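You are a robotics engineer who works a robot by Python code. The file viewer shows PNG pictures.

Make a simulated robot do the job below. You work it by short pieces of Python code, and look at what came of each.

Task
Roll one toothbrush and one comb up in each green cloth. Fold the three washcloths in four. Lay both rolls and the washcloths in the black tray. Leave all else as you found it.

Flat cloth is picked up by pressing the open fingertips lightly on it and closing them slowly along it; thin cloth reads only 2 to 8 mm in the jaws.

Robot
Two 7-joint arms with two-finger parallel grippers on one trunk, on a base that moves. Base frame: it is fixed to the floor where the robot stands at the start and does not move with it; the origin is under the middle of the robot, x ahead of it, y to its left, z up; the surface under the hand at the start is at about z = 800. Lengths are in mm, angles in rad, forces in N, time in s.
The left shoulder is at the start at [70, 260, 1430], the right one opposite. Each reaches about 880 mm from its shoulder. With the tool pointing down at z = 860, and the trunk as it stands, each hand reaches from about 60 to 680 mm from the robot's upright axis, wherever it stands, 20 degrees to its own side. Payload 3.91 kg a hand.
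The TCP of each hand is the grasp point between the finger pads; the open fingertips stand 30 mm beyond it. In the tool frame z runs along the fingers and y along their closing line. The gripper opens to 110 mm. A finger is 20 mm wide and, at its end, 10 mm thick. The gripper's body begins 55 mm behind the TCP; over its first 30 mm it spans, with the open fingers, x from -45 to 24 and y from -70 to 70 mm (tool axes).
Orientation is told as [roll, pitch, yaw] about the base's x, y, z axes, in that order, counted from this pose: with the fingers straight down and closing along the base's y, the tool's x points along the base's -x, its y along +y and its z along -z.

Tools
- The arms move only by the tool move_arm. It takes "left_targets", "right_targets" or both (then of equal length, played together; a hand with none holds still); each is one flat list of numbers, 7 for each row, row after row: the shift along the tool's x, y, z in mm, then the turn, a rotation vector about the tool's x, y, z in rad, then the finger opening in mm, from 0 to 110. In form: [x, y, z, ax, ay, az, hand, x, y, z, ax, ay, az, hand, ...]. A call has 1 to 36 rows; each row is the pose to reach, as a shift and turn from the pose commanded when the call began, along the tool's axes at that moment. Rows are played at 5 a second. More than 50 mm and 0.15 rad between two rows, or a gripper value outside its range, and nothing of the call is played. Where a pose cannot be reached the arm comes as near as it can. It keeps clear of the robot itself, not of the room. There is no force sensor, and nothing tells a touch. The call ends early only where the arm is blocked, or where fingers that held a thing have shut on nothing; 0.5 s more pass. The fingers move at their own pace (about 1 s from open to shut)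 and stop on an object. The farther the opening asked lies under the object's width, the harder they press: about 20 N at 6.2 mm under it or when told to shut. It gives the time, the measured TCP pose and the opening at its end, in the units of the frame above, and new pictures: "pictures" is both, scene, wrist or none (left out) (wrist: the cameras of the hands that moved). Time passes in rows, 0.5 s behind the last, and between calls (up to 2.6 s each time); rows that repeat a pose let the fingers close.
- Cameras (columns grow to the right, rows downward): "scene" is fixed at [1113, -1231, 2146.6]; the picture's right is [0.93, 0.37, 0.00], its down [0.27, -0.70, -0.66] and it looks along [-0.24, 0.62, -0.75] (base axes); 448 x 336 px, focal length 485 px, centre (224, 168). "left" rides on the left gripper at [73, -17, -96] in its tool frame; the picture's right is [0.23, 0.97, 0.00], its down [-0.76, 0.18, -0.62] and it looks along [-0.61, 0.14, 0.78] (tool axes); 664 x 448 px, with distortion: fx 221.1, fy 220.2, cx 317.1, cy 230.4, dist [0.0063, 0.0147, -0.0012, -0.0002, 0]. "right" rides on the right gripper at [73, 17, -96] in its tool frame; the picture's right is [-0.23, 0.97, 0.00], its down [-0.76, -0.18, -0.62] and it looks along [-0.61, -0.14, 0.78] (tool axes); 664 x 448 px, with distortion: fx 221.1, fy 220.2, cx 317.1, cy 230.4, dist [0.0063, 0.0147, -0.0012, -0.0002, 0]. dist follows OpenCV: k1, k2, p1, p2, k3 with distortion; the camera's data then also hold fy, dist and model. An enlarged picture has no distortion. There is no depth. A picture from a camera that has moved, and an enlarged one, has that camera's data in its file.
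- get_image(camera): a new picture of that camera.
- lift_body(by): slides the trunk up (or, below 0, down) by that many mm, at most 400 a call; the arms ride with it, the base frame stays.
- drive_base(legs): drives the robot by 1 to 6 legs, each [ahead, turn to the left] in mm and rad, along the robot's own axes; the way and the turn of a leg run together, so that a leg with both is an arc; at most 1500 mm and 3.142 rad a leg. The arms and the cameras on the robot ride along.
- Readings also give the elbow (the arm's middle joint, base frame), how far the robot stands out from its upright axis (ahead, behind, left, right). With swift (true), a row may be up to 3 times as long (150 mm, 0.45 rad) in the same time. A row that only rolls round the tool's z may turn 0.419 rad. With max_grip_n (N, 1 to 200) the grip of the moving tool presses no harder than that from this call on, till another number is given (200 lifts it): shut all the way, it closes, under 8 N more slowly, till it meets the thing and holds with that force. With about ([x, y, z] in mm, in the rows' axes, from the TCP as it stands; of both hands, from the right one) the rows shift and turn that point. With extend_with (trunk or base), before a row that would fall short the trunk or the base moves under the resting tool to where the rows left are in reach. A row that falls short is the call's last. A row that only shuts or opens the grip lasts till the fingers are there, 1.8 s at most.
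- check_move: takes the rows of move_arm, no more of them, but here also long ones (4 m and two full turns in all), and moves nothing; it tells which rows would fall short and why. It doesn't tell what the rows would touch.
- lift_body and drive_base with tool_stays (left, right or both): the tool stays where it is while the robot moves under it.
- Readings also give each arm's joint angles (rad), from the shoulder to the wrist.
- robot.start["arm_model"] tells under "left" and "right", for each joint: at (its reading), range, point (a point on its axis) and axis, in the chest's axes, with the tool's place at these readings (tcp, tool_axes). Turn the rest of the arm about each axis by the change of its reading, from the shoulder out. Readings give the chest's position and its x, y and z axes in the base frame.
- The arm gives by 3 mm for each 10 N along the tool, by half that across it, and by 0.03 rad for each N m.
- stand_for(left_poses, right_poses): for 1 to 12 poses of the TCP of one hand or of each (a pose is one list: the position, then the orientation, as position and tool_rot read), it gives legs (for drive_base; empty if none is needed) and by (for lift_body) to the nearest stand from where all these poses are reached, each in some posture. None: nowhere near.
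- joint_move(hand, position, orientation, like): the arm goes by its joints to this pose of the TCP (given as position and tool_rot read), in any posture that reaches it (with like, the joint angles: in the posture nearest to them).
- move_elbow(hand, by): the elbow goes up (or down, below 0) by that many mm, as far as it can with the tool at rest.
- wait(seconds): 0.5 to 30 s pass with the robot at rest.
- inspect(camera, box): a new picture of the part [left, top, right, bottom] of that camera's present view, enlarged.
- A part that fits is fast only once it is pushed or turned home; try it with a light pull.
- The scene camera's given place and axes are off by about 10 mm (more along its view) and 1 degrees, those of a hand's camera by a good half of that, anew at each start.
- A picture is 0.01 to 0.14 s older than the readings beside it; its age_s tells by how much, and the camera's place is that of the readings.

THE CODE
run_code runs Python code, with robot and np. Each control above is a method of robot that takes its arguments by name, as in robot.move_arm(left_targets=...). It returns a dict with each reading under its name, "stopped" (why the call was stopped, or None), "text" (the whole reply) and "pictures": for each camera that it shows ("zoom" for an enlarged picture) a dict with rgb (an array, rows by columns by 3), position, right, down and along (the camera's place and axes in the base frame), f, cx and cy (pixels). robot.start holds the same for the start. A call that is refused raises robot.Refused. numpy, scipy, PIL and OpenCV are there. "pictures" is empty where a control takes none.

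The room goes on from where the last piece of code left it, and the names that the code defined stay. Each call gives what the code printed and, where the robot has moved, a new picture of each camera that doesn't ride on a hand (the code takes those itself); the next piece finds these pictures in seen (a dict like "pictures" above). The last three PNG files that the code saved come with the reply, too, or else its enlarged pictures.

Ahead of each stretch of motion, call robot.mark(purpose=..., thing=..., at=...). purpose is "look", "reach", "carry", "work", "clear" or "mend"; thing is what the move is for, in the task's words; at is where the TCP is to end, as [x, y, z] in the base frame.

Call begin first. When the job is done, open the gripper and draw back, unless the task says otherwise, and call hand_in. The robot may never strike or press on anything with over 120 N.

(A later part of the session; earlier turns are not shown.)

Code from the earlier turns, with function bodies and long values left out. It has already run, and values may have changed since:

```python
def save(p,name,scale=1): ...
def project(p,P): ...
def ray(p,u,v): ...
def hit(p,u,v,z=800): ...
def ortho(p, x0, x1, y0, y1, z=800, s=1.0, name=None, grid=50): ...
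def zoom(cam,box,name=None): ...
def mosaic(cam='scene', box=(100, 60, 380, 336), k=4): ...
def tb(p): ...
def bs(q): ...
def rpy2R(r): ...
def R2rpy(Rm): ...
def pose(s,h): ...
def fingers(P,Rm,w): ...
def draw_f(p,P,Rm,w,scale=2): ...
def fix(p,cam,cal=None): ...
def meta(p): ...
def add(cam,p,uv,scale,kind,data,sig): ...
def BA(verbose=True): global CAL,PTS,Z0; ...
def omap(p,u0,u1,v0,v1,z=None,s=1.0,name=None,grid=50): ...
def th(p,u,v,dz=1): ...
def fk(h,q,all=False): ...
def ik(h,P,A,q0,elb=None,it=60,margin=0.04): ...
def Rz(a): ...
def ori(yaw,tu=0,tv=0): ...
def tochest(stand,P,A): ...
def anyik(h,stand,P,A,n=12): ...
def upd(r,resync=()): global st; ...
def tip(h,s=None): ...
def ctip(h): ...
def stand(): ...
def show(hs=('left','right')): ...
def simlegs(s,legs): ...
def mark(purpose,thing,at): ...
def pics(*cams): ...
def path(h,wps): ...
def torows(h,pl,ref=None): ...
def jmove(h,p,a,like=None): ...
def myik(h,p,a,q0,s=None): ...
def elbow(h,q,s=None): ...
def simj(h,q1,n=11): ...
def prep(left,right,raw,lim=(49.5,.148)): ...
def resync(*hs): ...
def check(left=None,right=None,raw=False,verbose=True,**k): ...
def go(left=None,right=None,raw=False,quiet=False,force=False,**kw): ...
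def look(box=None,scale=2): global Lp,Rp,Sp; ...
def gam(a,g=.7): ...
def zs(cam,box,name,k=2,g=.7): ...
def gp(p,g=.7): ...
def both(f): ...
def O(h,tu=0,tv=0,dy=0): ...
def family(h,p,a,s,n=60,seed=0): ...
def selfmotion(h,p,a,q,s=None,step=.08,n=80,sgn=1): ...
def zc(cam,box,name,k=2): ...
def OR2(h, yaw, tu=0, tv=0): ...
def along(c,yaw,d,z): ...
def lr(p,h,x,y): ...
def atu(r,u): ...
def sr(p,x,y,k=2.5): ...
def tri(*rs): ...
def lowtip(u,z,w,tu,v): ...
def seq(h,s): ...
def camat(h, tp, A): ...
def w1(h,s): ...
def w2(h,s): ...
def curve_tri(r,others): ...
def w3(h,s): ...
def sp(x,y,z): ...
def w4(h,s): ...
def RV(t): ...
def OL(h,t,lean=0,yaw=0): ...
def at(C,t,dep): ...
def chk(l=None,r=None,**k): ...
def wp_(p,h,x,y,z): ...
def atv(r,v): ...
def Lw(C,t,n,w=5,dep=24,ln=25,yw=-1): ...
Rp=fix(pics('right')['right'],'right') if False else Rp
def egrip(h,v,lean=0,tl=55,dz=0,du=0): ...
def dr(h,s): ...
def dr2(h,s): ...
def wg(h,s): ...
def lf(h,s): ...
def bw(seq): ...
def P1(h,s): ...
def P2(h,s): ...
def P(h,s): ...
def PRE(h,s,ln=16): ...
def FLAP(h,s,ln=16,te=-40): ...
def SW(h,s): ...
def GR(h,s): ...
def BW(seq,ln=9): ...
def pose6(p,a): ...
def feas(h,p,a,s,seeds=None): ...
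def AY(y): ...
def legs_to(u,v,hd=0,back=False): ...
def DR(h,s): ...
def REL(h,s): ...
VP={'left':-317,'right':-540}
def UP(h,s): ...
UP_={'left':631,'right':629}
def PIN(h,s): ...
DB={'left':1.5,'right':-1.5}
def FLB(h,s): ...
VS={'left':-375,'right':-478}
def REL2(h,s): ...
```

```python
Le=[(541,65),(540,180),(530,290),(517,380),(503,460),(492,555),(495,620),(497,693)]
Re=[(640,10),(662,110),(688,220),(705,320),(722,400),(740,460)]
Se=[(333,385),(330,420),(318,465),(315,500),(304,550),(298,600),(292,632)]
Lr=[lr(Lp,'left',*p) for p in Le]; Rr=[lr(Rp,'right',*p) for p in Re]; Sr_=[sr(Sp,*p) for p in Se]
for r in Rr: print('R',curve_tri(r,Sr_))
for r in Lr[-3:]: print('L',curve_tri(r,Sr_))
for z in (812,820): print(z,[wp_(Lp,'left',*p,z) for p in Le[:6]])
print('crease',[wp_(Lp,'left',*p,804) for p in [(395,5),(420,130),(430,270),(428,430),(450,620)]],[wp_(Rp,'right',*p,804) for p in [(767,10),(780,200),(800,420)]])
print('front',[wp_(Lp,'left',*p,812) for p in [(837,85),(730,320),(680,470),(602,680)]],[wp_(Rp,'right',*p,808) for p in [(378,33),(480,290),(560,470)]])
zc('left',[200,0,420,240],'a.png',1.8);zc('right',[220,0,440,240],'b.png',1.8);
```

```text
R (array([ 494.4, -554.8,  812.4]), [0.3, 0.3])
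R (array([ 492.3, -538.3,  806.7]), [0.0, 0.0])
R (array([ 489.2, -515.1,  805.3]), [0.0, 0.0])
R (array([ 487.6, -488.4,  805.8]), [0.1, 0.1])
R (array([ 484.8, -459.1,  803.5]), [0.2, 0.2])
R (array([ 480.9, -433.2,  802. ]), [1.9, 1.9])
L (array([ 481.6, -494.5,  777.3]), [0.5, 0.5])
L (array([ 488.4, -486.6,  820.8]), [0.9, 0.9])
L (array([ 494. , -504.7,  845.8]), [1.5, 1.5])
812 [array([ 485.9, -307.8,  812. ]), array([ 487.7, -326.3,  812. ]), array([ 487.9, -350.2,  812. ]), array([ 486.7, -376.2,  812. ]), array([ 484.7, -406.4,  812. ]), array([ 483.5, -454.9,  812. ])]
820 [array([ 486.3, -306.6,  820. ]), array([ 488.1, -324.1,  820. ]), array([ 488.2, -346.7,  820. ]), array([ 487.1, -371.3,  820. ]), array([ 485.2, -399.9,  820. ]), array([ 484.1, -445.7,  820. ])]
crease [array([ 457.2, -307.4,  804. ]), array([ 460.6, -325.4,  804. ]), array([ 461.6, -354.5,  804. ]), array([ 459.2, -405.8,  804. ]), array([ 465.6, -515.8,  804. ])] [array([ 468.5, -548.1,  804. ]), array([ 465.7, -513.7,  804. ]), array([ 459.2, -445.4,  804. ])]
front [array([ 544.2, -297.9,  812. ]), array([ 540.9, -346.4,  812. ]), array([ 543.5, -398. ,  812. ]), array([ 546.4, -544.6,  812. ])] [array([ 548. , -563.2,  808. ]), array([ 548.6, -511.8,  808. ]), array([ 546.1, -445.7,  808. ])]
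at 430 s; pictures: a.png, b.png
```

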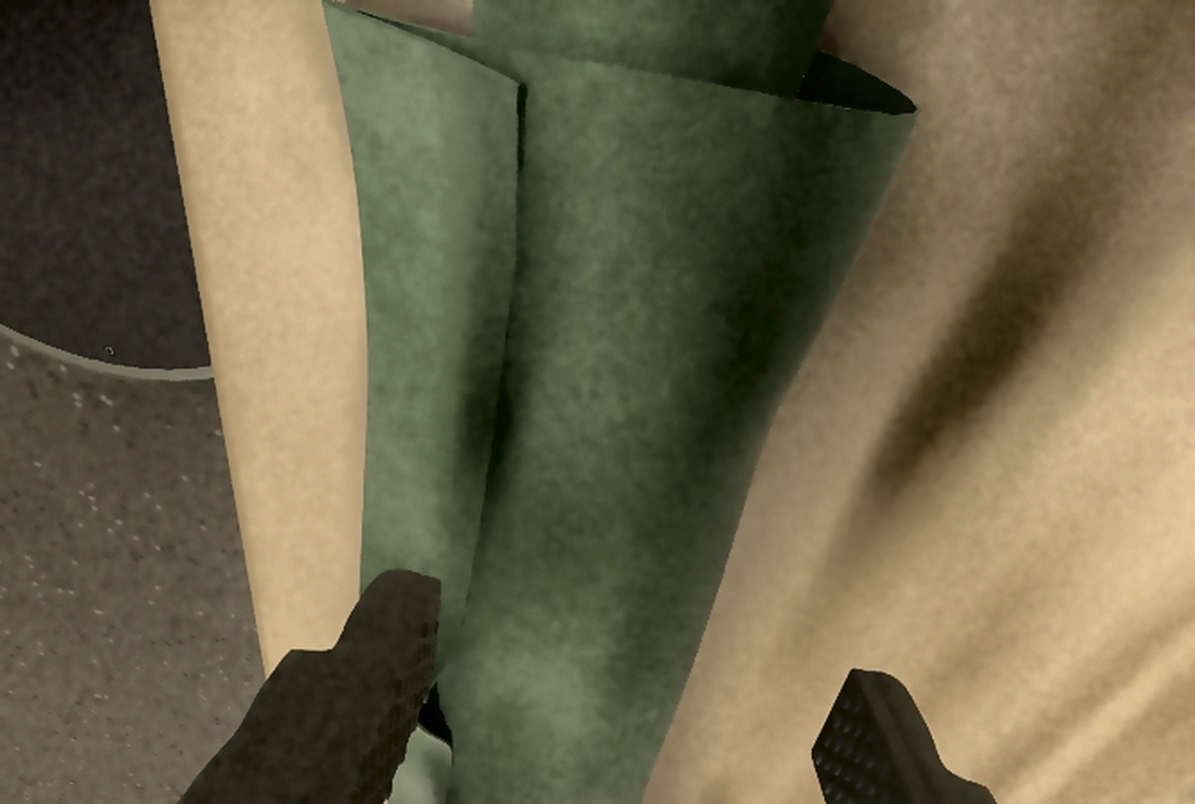

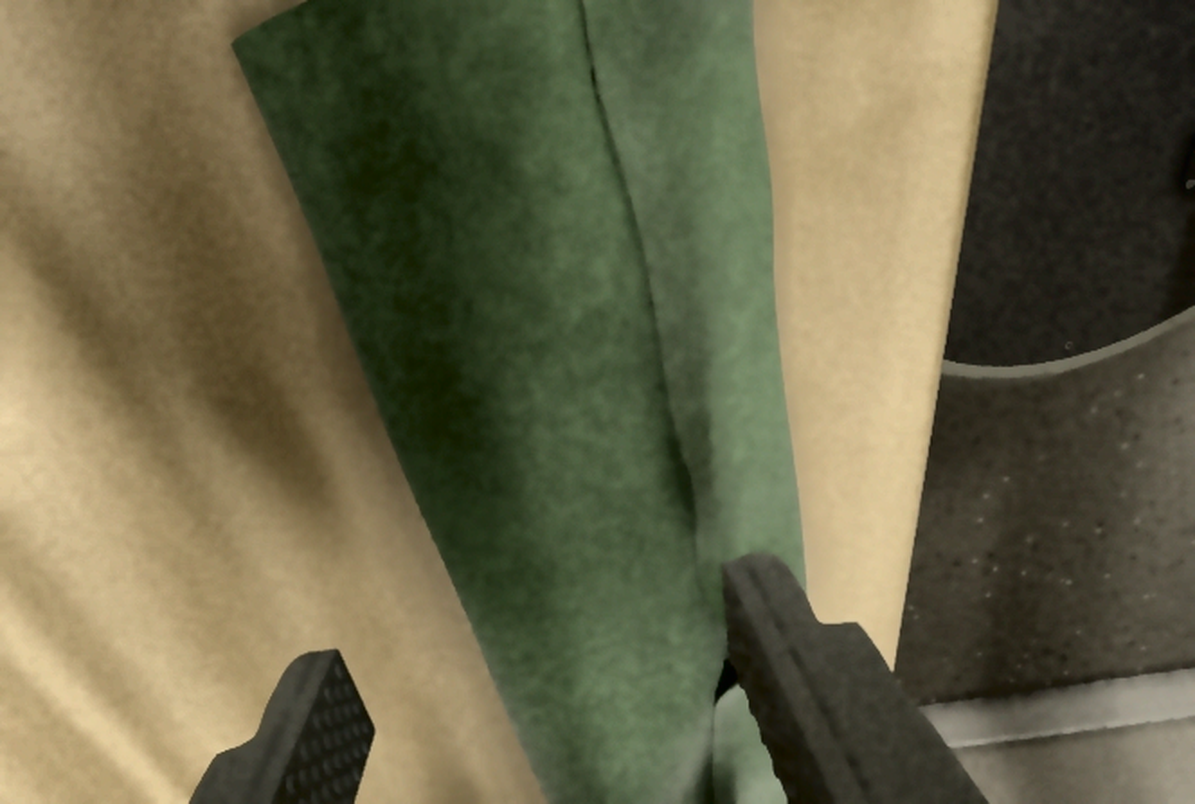

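```python
UU={'left':522.5,'right':526}; VV={'left':-383,'right':-474}
def GR(h,s):
    u=UU[h]; v=VV[h]; A=OL(h,-1,9); z=802.7
    return [((u+1.5,v,830),A,55,2),((u+1.5,v,813),A,54,2),((u+1.5,v,z+3),A,54,2),((u+.5,v,z+1),A,44,2),((u,v,z),A,26,4),((u,v,z),A,26,1)]
print(chk(*both(GR)))
mark('reach','green cloth roll',(524,-428,803))
go(*both(GR),max_grip_n=8)
look([130,160,250,250])
```

```text
(True, '13 rows: every row is in reach')
left tip [ 522.7 -383.2  804.4] err [ 0.2 -0.2  1.7] rot err [-0.2  0.   0.4] w 32.5 q [ 0.63  0.19 -1.22  1.29 -1.17 -0.76  0.68] elb [ 421. -120. 1132.]
right tip [ 525.1 -473.5  803.1] err [-0.9  0.5  0.4] rot err [-0.  -0.   0.2] w 32.5 q [ 0.57  0.21 -1.12  1.31 -1.19 -0.82  0.65] elb [ 420. -735. 1122.]
t 435.0 stand [ 127.2 -429.7    1.2 1430.7]
wall s 27.8
at 435 s; pictures: scene, a.png, b.png, c.png
```

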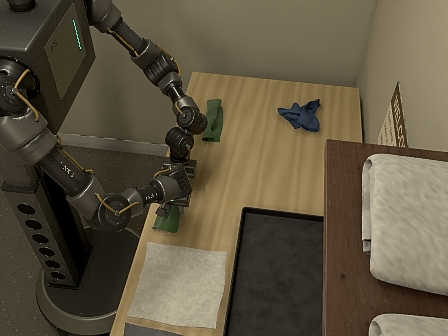

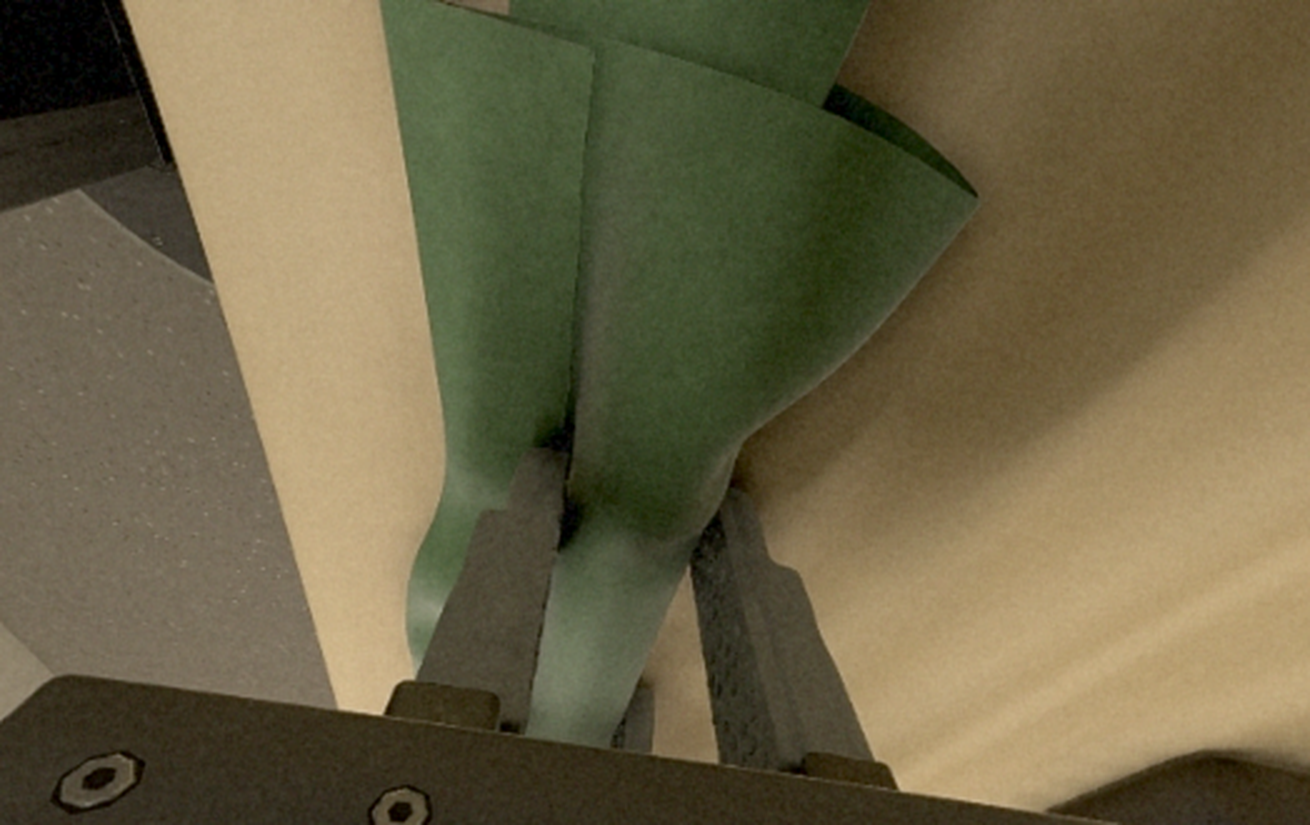

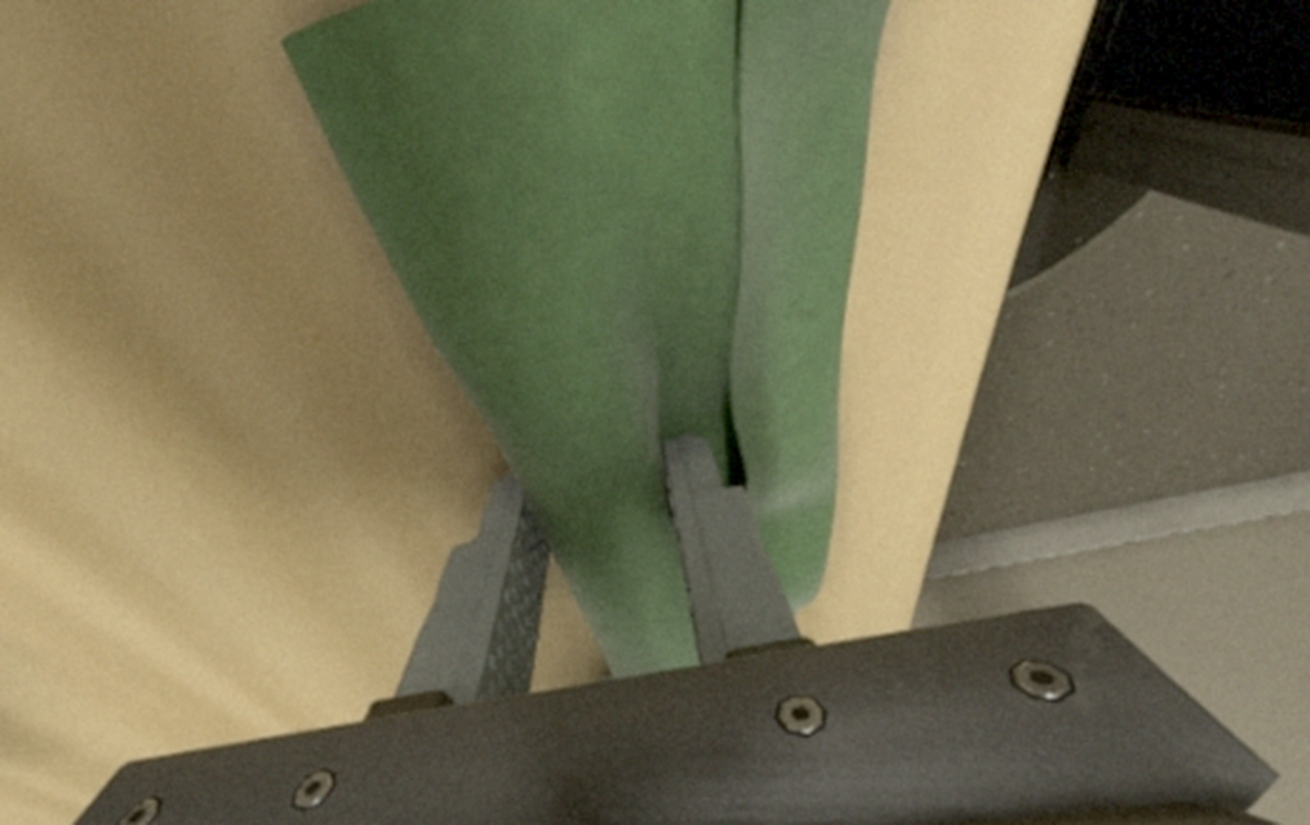

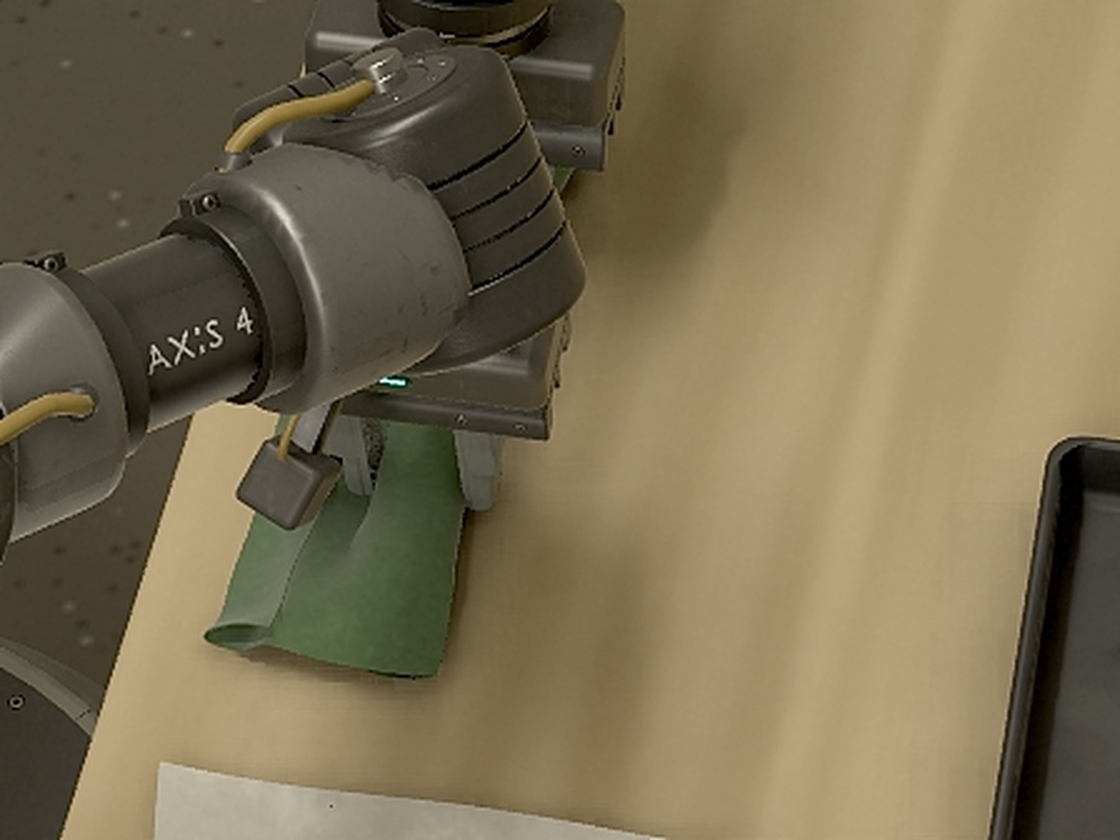

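```python
def BW(seq,ln=9):
    return both(lambda h,s:[((UU[h]-524+u,VV[h]+dv,z+ZO[h]),OL(h,t,ln),w,n) for (u,dv,z,t,w,n) in seq])
ZO={'left':.8,'right':0}
S1=[(524,0,806,-1,26,1),(526,0,815,0,26,2),(536,0,835,5,26,2),(565,2,860,14,26,2),(615,5,876,26,26,3),(670,8,880,36,26,3),(682,8,878,38,26,1)]
print(chk(*BW(S1)))
mark('work','green cloth roll',(682,-420,878))
go(*BW(S1))
look([160,150,280,240])
```

```text
(True, '14 rows: every row is in reach')
STOPPED: stopped in row 9 (left hand): the held thing left the tool; the commanded pose is now the measured one
['stopped in row 9 (left hand): the held thing left the tool; the commanded pose is now the measured one']
left tip [ 579.2 -379.8  867.8] err [-101.3   -4.8  -11. ] rot err [ 0.1 19.8  0. ] w 25.7 q [ 0.66  0.29 -1.26  1.59 -1.01 -1.02  0.67] elb [ 427.  -85. 1144.]
right tip [ 583.1 -470.7  867.2] err [-100.9   -4.7  -10.8] rot err [-0.1 20.2 -0.1] w 25.5 q [ 0.61  0.29 -1.17  1.59 -1.04 -1.06  0.65] elb [ 426. -764. 1133.]
t 437.0 stand [ 128.1 -429.9    1.2 1430.7]
Traceback (most recent call last):
  File "code211", line 7, in <module>
    go(*BW(S1))
    ~~^^^^^^^^^
  File "code25", line 27, in go
    show(pls.keys()); resync(*pls); raise RuntimeError('call ended early')
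                                    ^^^^^^^^^^^^^^^^^^^^^^^^^^^^^^^^^^^^^^
RuntimeError: call ended early
at 437 s; pictures: scene
```

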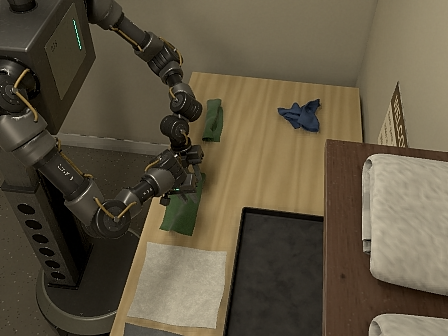

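```python
look([140,160,260,250])
```

```text
at 437 s; pictures: a.png, b.png, c.png
```

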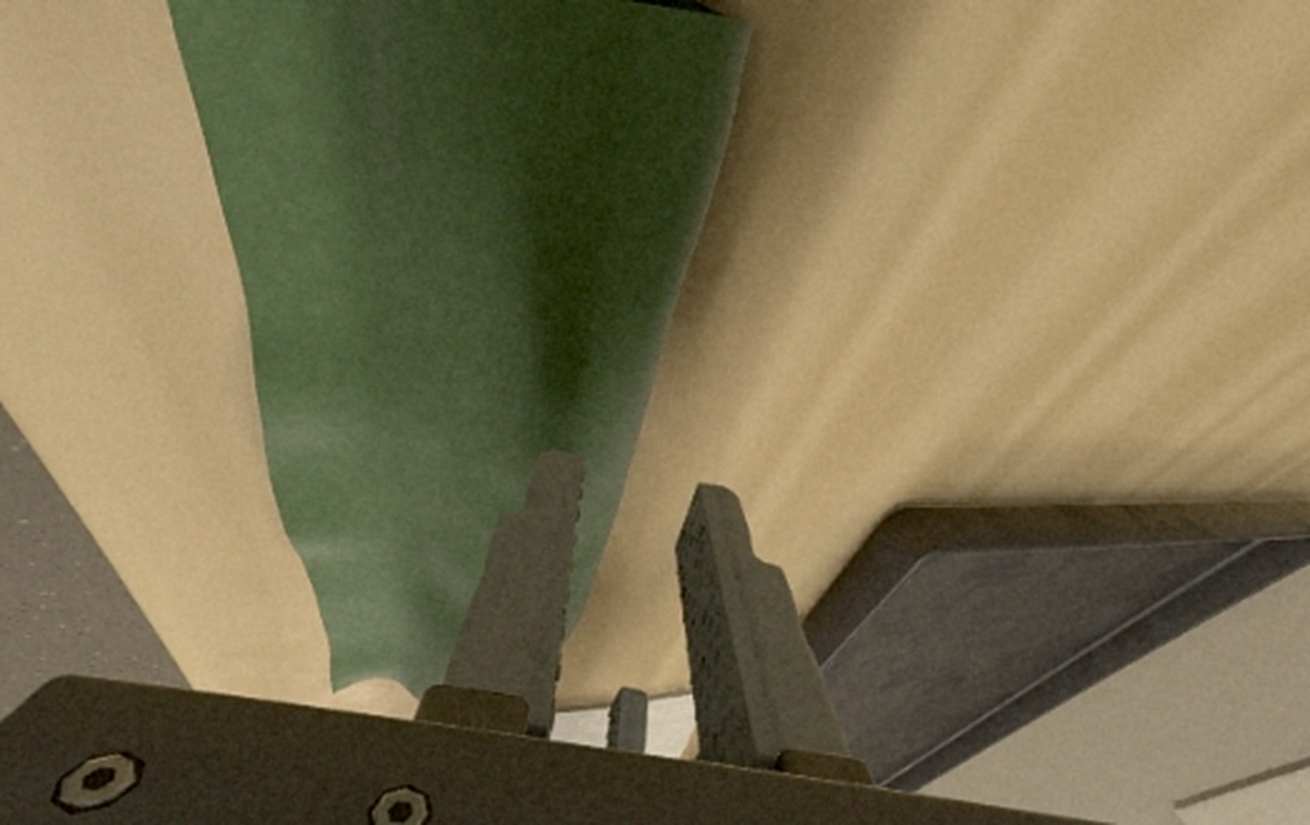

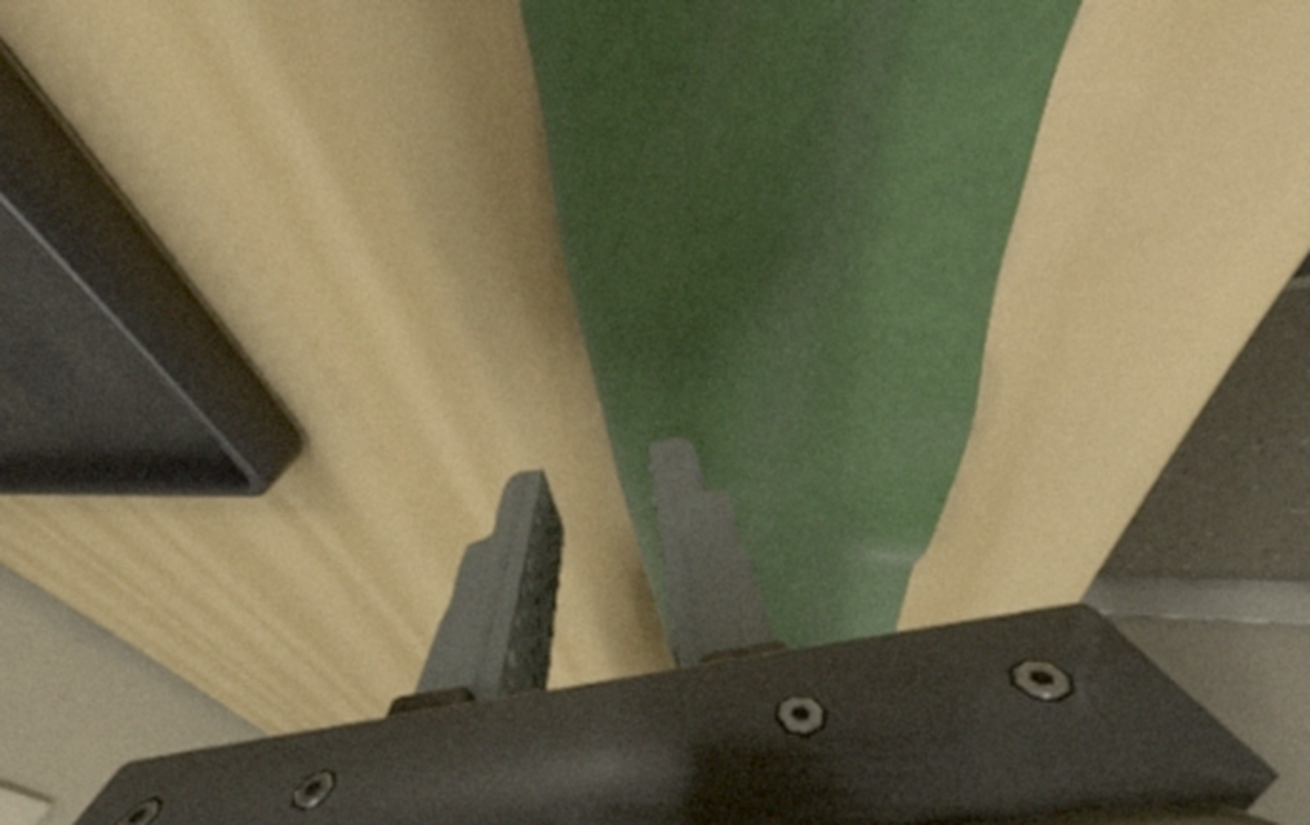

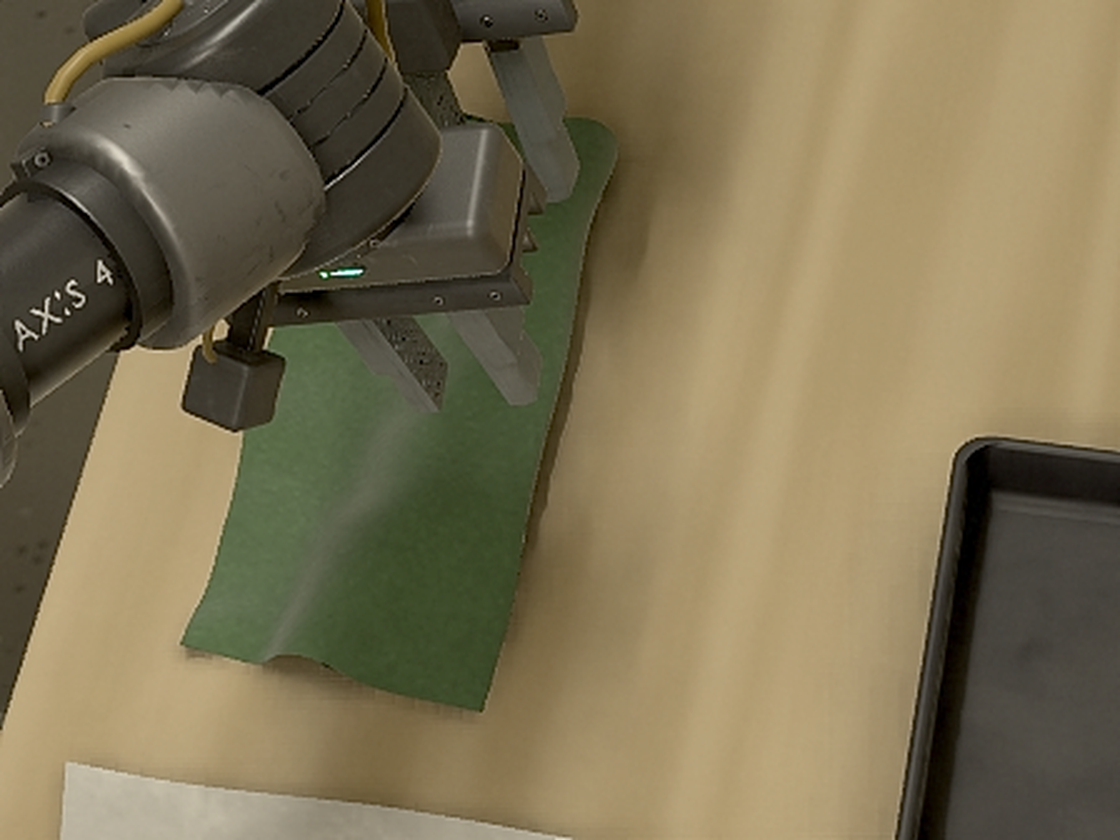

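```python
print('front',[wp_(Lp,'left',*p,810) for p in [(750,25),(715,190),(665,350),(620,500),(570,635)]],[wp_(Rp,'right',*p,808) for p in [(522,5),(560,230),(615,450),(660,620)]],sp(483,711,803),sp(615,140,812))
print('tail',[wp_(Lp,'left',*p,801) for p in [(170,5),(245,300),(275,490),(331,692)]],[wp_(Rp,'right',*p,801) for p in [(1080,5),(995,300),(925,550)]],sp(181,643,803))
print('bump right end',sp(262,663,801),sp(300,655,810),sp(370,688,803),'ridge',sp(340,520,808),sp(410,415,812))
zc('left',[130,0,400,280],'a.png',1.8);zc('right',[260,0,530,280],'b.png',1.8); zc('scene',[156,205,200,240],'c.png',2.4);
```

```text
front [array([ 601.4, -297.3,  810. ]), array([ 604.6, -325.5,  810. ]), array([ 603.9, -367.1,  810. ]), array([ 603.6, -427.6,  810. ]), array([ 598.3, -516.3,  810. ])] [array([ 596.7, -555.4,  808. ]), array([ 601.8, -513.5,  808. ]), array([ 603.6, -439.9,  808. ]), array([ 604.8, -334.1,  808. ])] [ 599.8 -566.6  803. ] [ 602.7 -302.   812. ]
tail [array([ 495.3, -319.1,  801. ]), array([ 493.5, -369.3,  801. ]), array([ 487.5, -430.3,  801. ]), array([ 485.9, -560. ,  801. ])] [array([ 490.4, -530. ,  801. ]), array([ 490.3, -477.2,  801. ]), array([ 491.6, -382.7,  801. ])] [ 487.2 -554.1  803. ]
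bump right end [ 517.3 -556.9  801. ] [ 532.  -557.5  810. ] [ 558.2 -563.   803. ] ridge [ 533.4 -495.6  808. ] [ 550.  -447.3  812. ]
at 437 s; pictures: a.png, b.png, c.png
```

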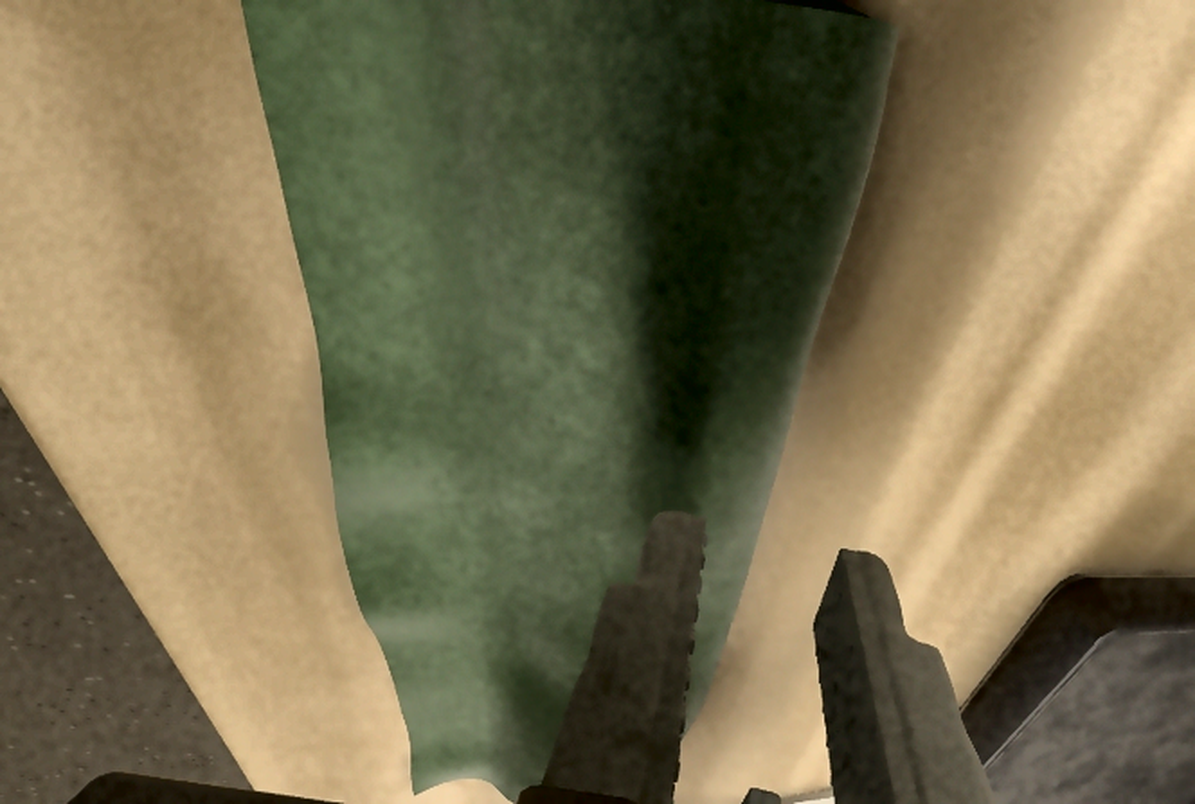

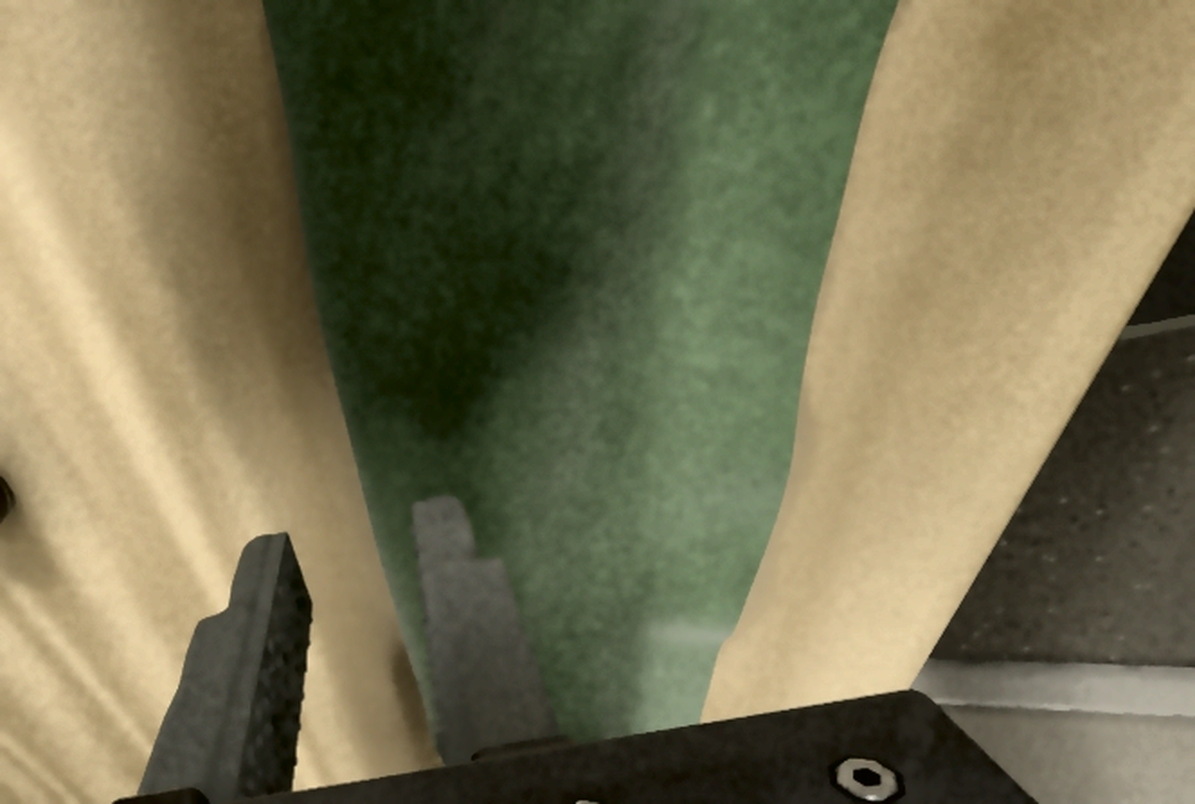

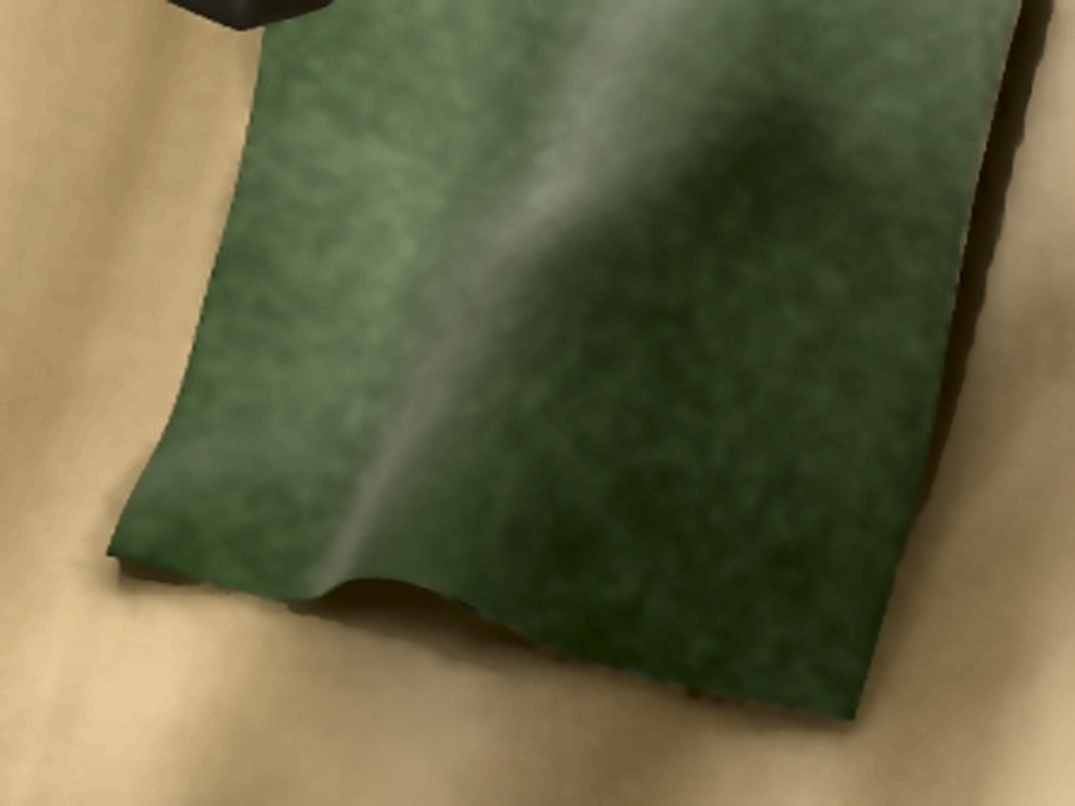

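```python
UU={'left':576,'right':574.5}; VV={'left':-381,'right':-486}
def GR(h,s,ln):
    u=UU[h]; v=VV[h]; z=800.6+10*np.sin(np.radians(ln))
    return [((u-2,v,835),OL(h,2,ln),76,3),((u-2,v,812),OL(h,-1,ln),76,2),((u-2,v,z+.6),OL(h,-1.2,ln),74,2),((u,v,z),OL(h,-2,ln),44,4),((u,v,z),OL(h,-2.5,ln),19,5)]
for ln in (3,5,7): print(ln,chk(*both(lambda h,s:GR(h,s,ln)+[((UU[h]+105,VV[h],872),OL(h,36,ln),19,8),((UU[h]+10,VV[h],808),OL(h,0,ln),19,8)])))
```

```text
3 (True, '33 rows: every row is in reach')
5 (True, '33 rows: every row is in reach')
7 (True, '33 rows: every row is in reach')
at 437 s; pictures: scene
```

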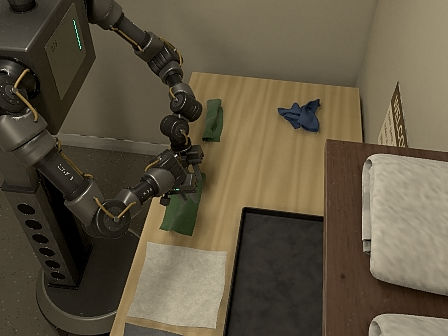

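```python
mark('mend','green cloth roll',(575,-433,801))
go(*both(lambda h,s:GR(h,s,4)),max_grip_n=11)
look([140,160,260,250])
```

```text
left tip [ 575.5 -381.2  802.3] err [-0.5 -0.2  1. ] rot err [-0.   0.1 -0.4] w 32.2 q [ 0.73  0.06 -1.2   0.97 -1.2  -0.73  0.56] elb [ 455. -169. 1156.]
right tip [ 574.5 -485.3  802.9] err [-0.   0.7  1.6] rot err [ 0.   0.1 -0.2] w 31.2 q [ 0.68  0.12 -1.09  1.04 -1.24 -0.8   0.56] elb [ 452. -701. 1144.]
t 440.9 stand [ 127.6 -429.5    1.2 1430.7]
wall s 20.0
at 441 s; pictures: scene, a.png, b.png, c.png
```

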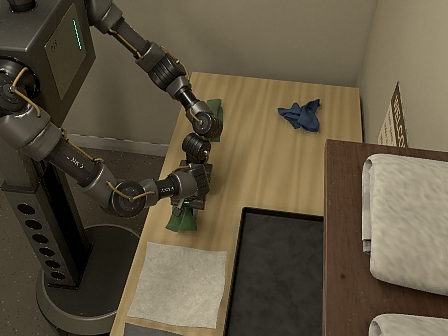

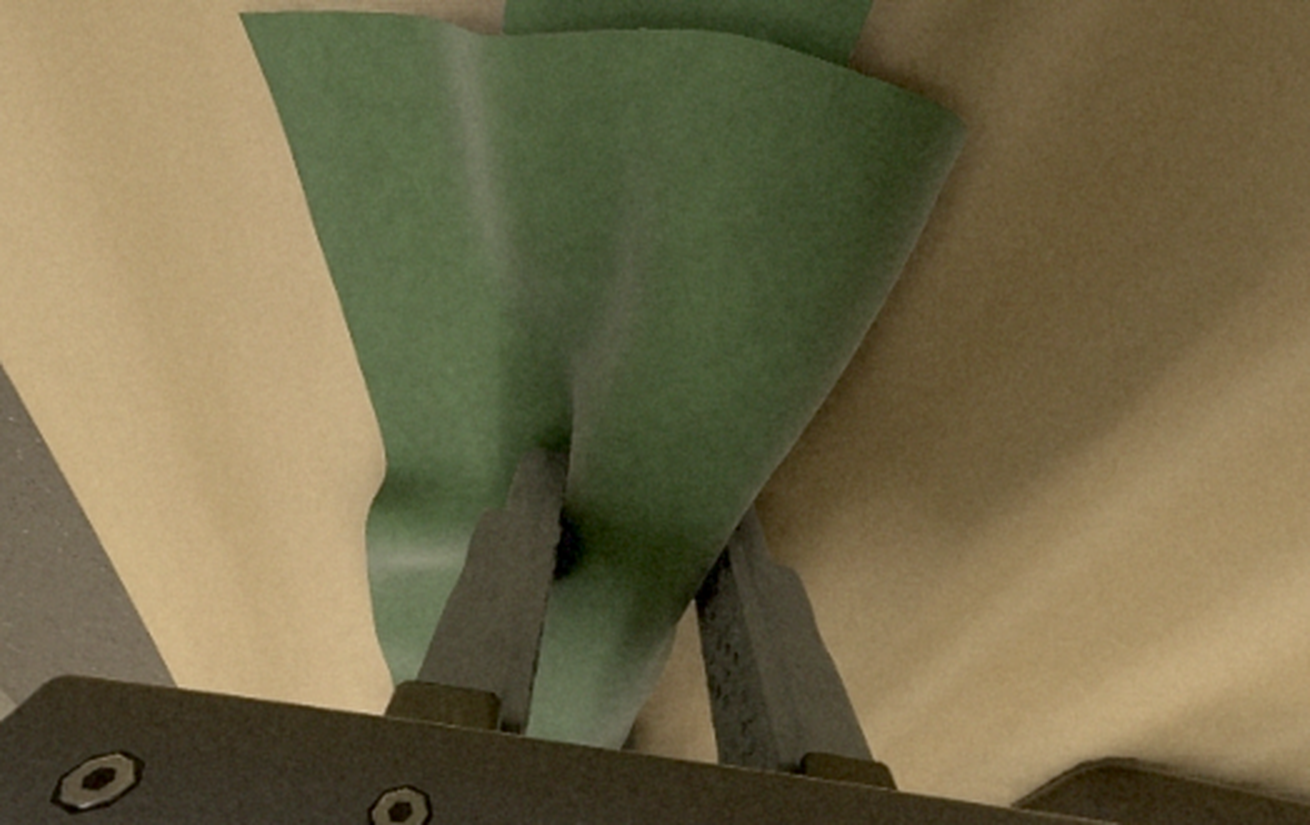

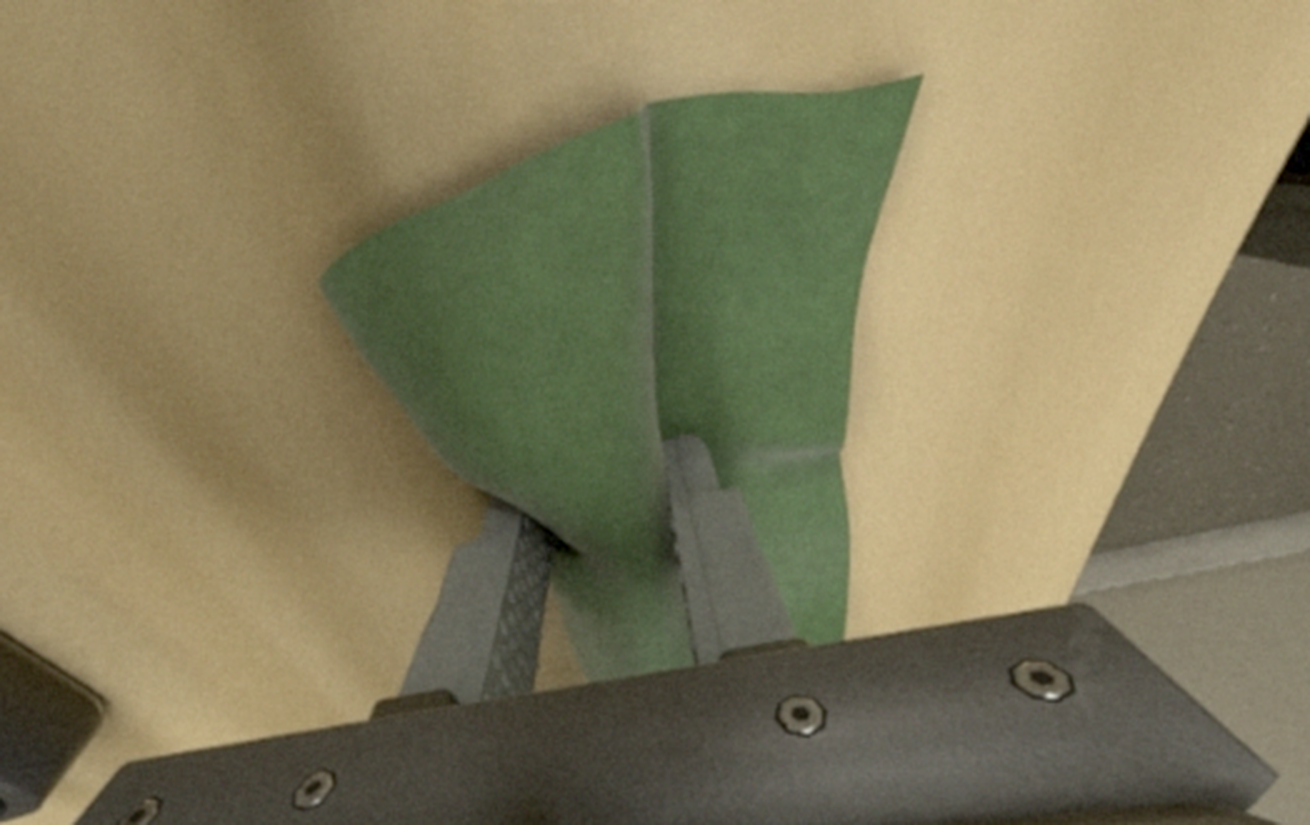

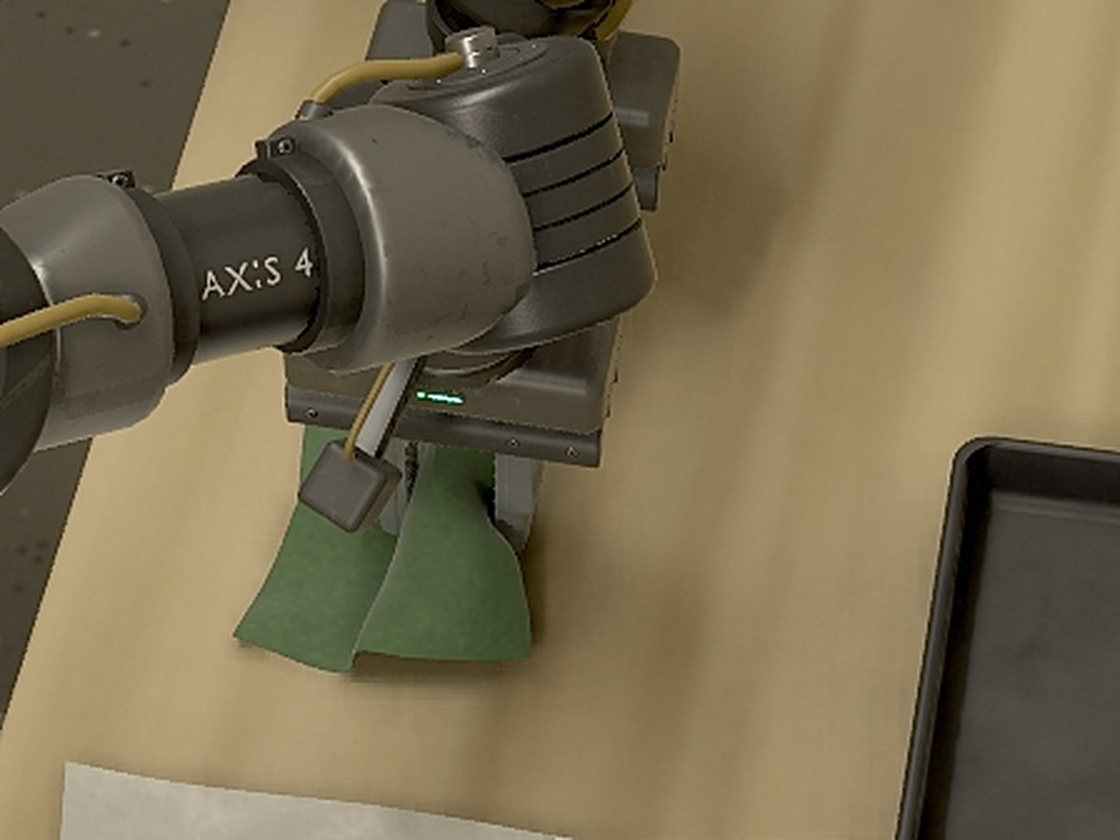

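```python
ZO={'left':0,'right':.6}
def BW(seq,ln=4):
    return both(lambda h,s:[((UU[h]-575+u,VV[h]+dv,z+ZO[h]),OL(h,t,ln),w,n) for (u,dv,z,t,w,n) in seq])
S1=[(575,0,806,-2.5,19,2),(577,0,816,-2,19,2),(586,0,834,3,19,3),(610,0,852,12,19,3),(645,0,861,22,19,3),(672,0,862,30,19,3)]
print(chk(*BW(S1)))
mark('work','green cloth roll',(672,-433,862))
go(*BW(S1))
look([160,150,280,240])
```

```text
(True, '16 rows: every row is in reach')
STOPPED: stopped in row 16 (right hand): the held thing left the tool; the commanded pose is now the measured one
['stopped in row 16 (right hand): the held thing left the tool; the commanded pose is now the measured one']
left tip [ 672.8 -380.5  862.9] err [-0.2  0.5  0.9] rot err [-0.3  0.  -0.1] w 20.3 q [ 0.8   0.23 -1.48  1.38 -0.59 -1.    0.44] elb [ 463. -106. 1171.]
right tip [ 671.4 -485.7  863.5] err [-0.1  0.3  0.9] rot err [-0.1  0.1 -0.1] w 21.3 q [ 0.75  0.29 -1.41  1.44 -0.59 -1.05  0.4 ] elb [ 461. -763. 1162.]
t 444.9 stand [ 127.8 -429.4    1.2 1430.7]
Traceback (most recent call last):
  File "code216", line 7, in <module>
    go(*BW(S1))
    ~~^^^^^^^^^
  File "code25", line 27, in go
    show(pls.keys()); resync(*pls); raise RuntimeError('call ended early')
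                                    ^^^^^^^^^^^^^^^^^^^^^^^^^^^^^^^^^^^^^^
RuntimeError: call ended early
at 445 s; pictures: scene
```

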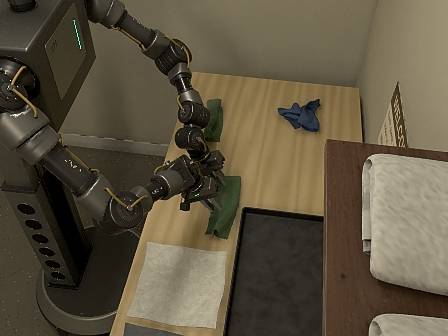

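```python
look([160,160,280,250])
```

```text
at 445 s; pictures: a.png, b.png, c.png
```

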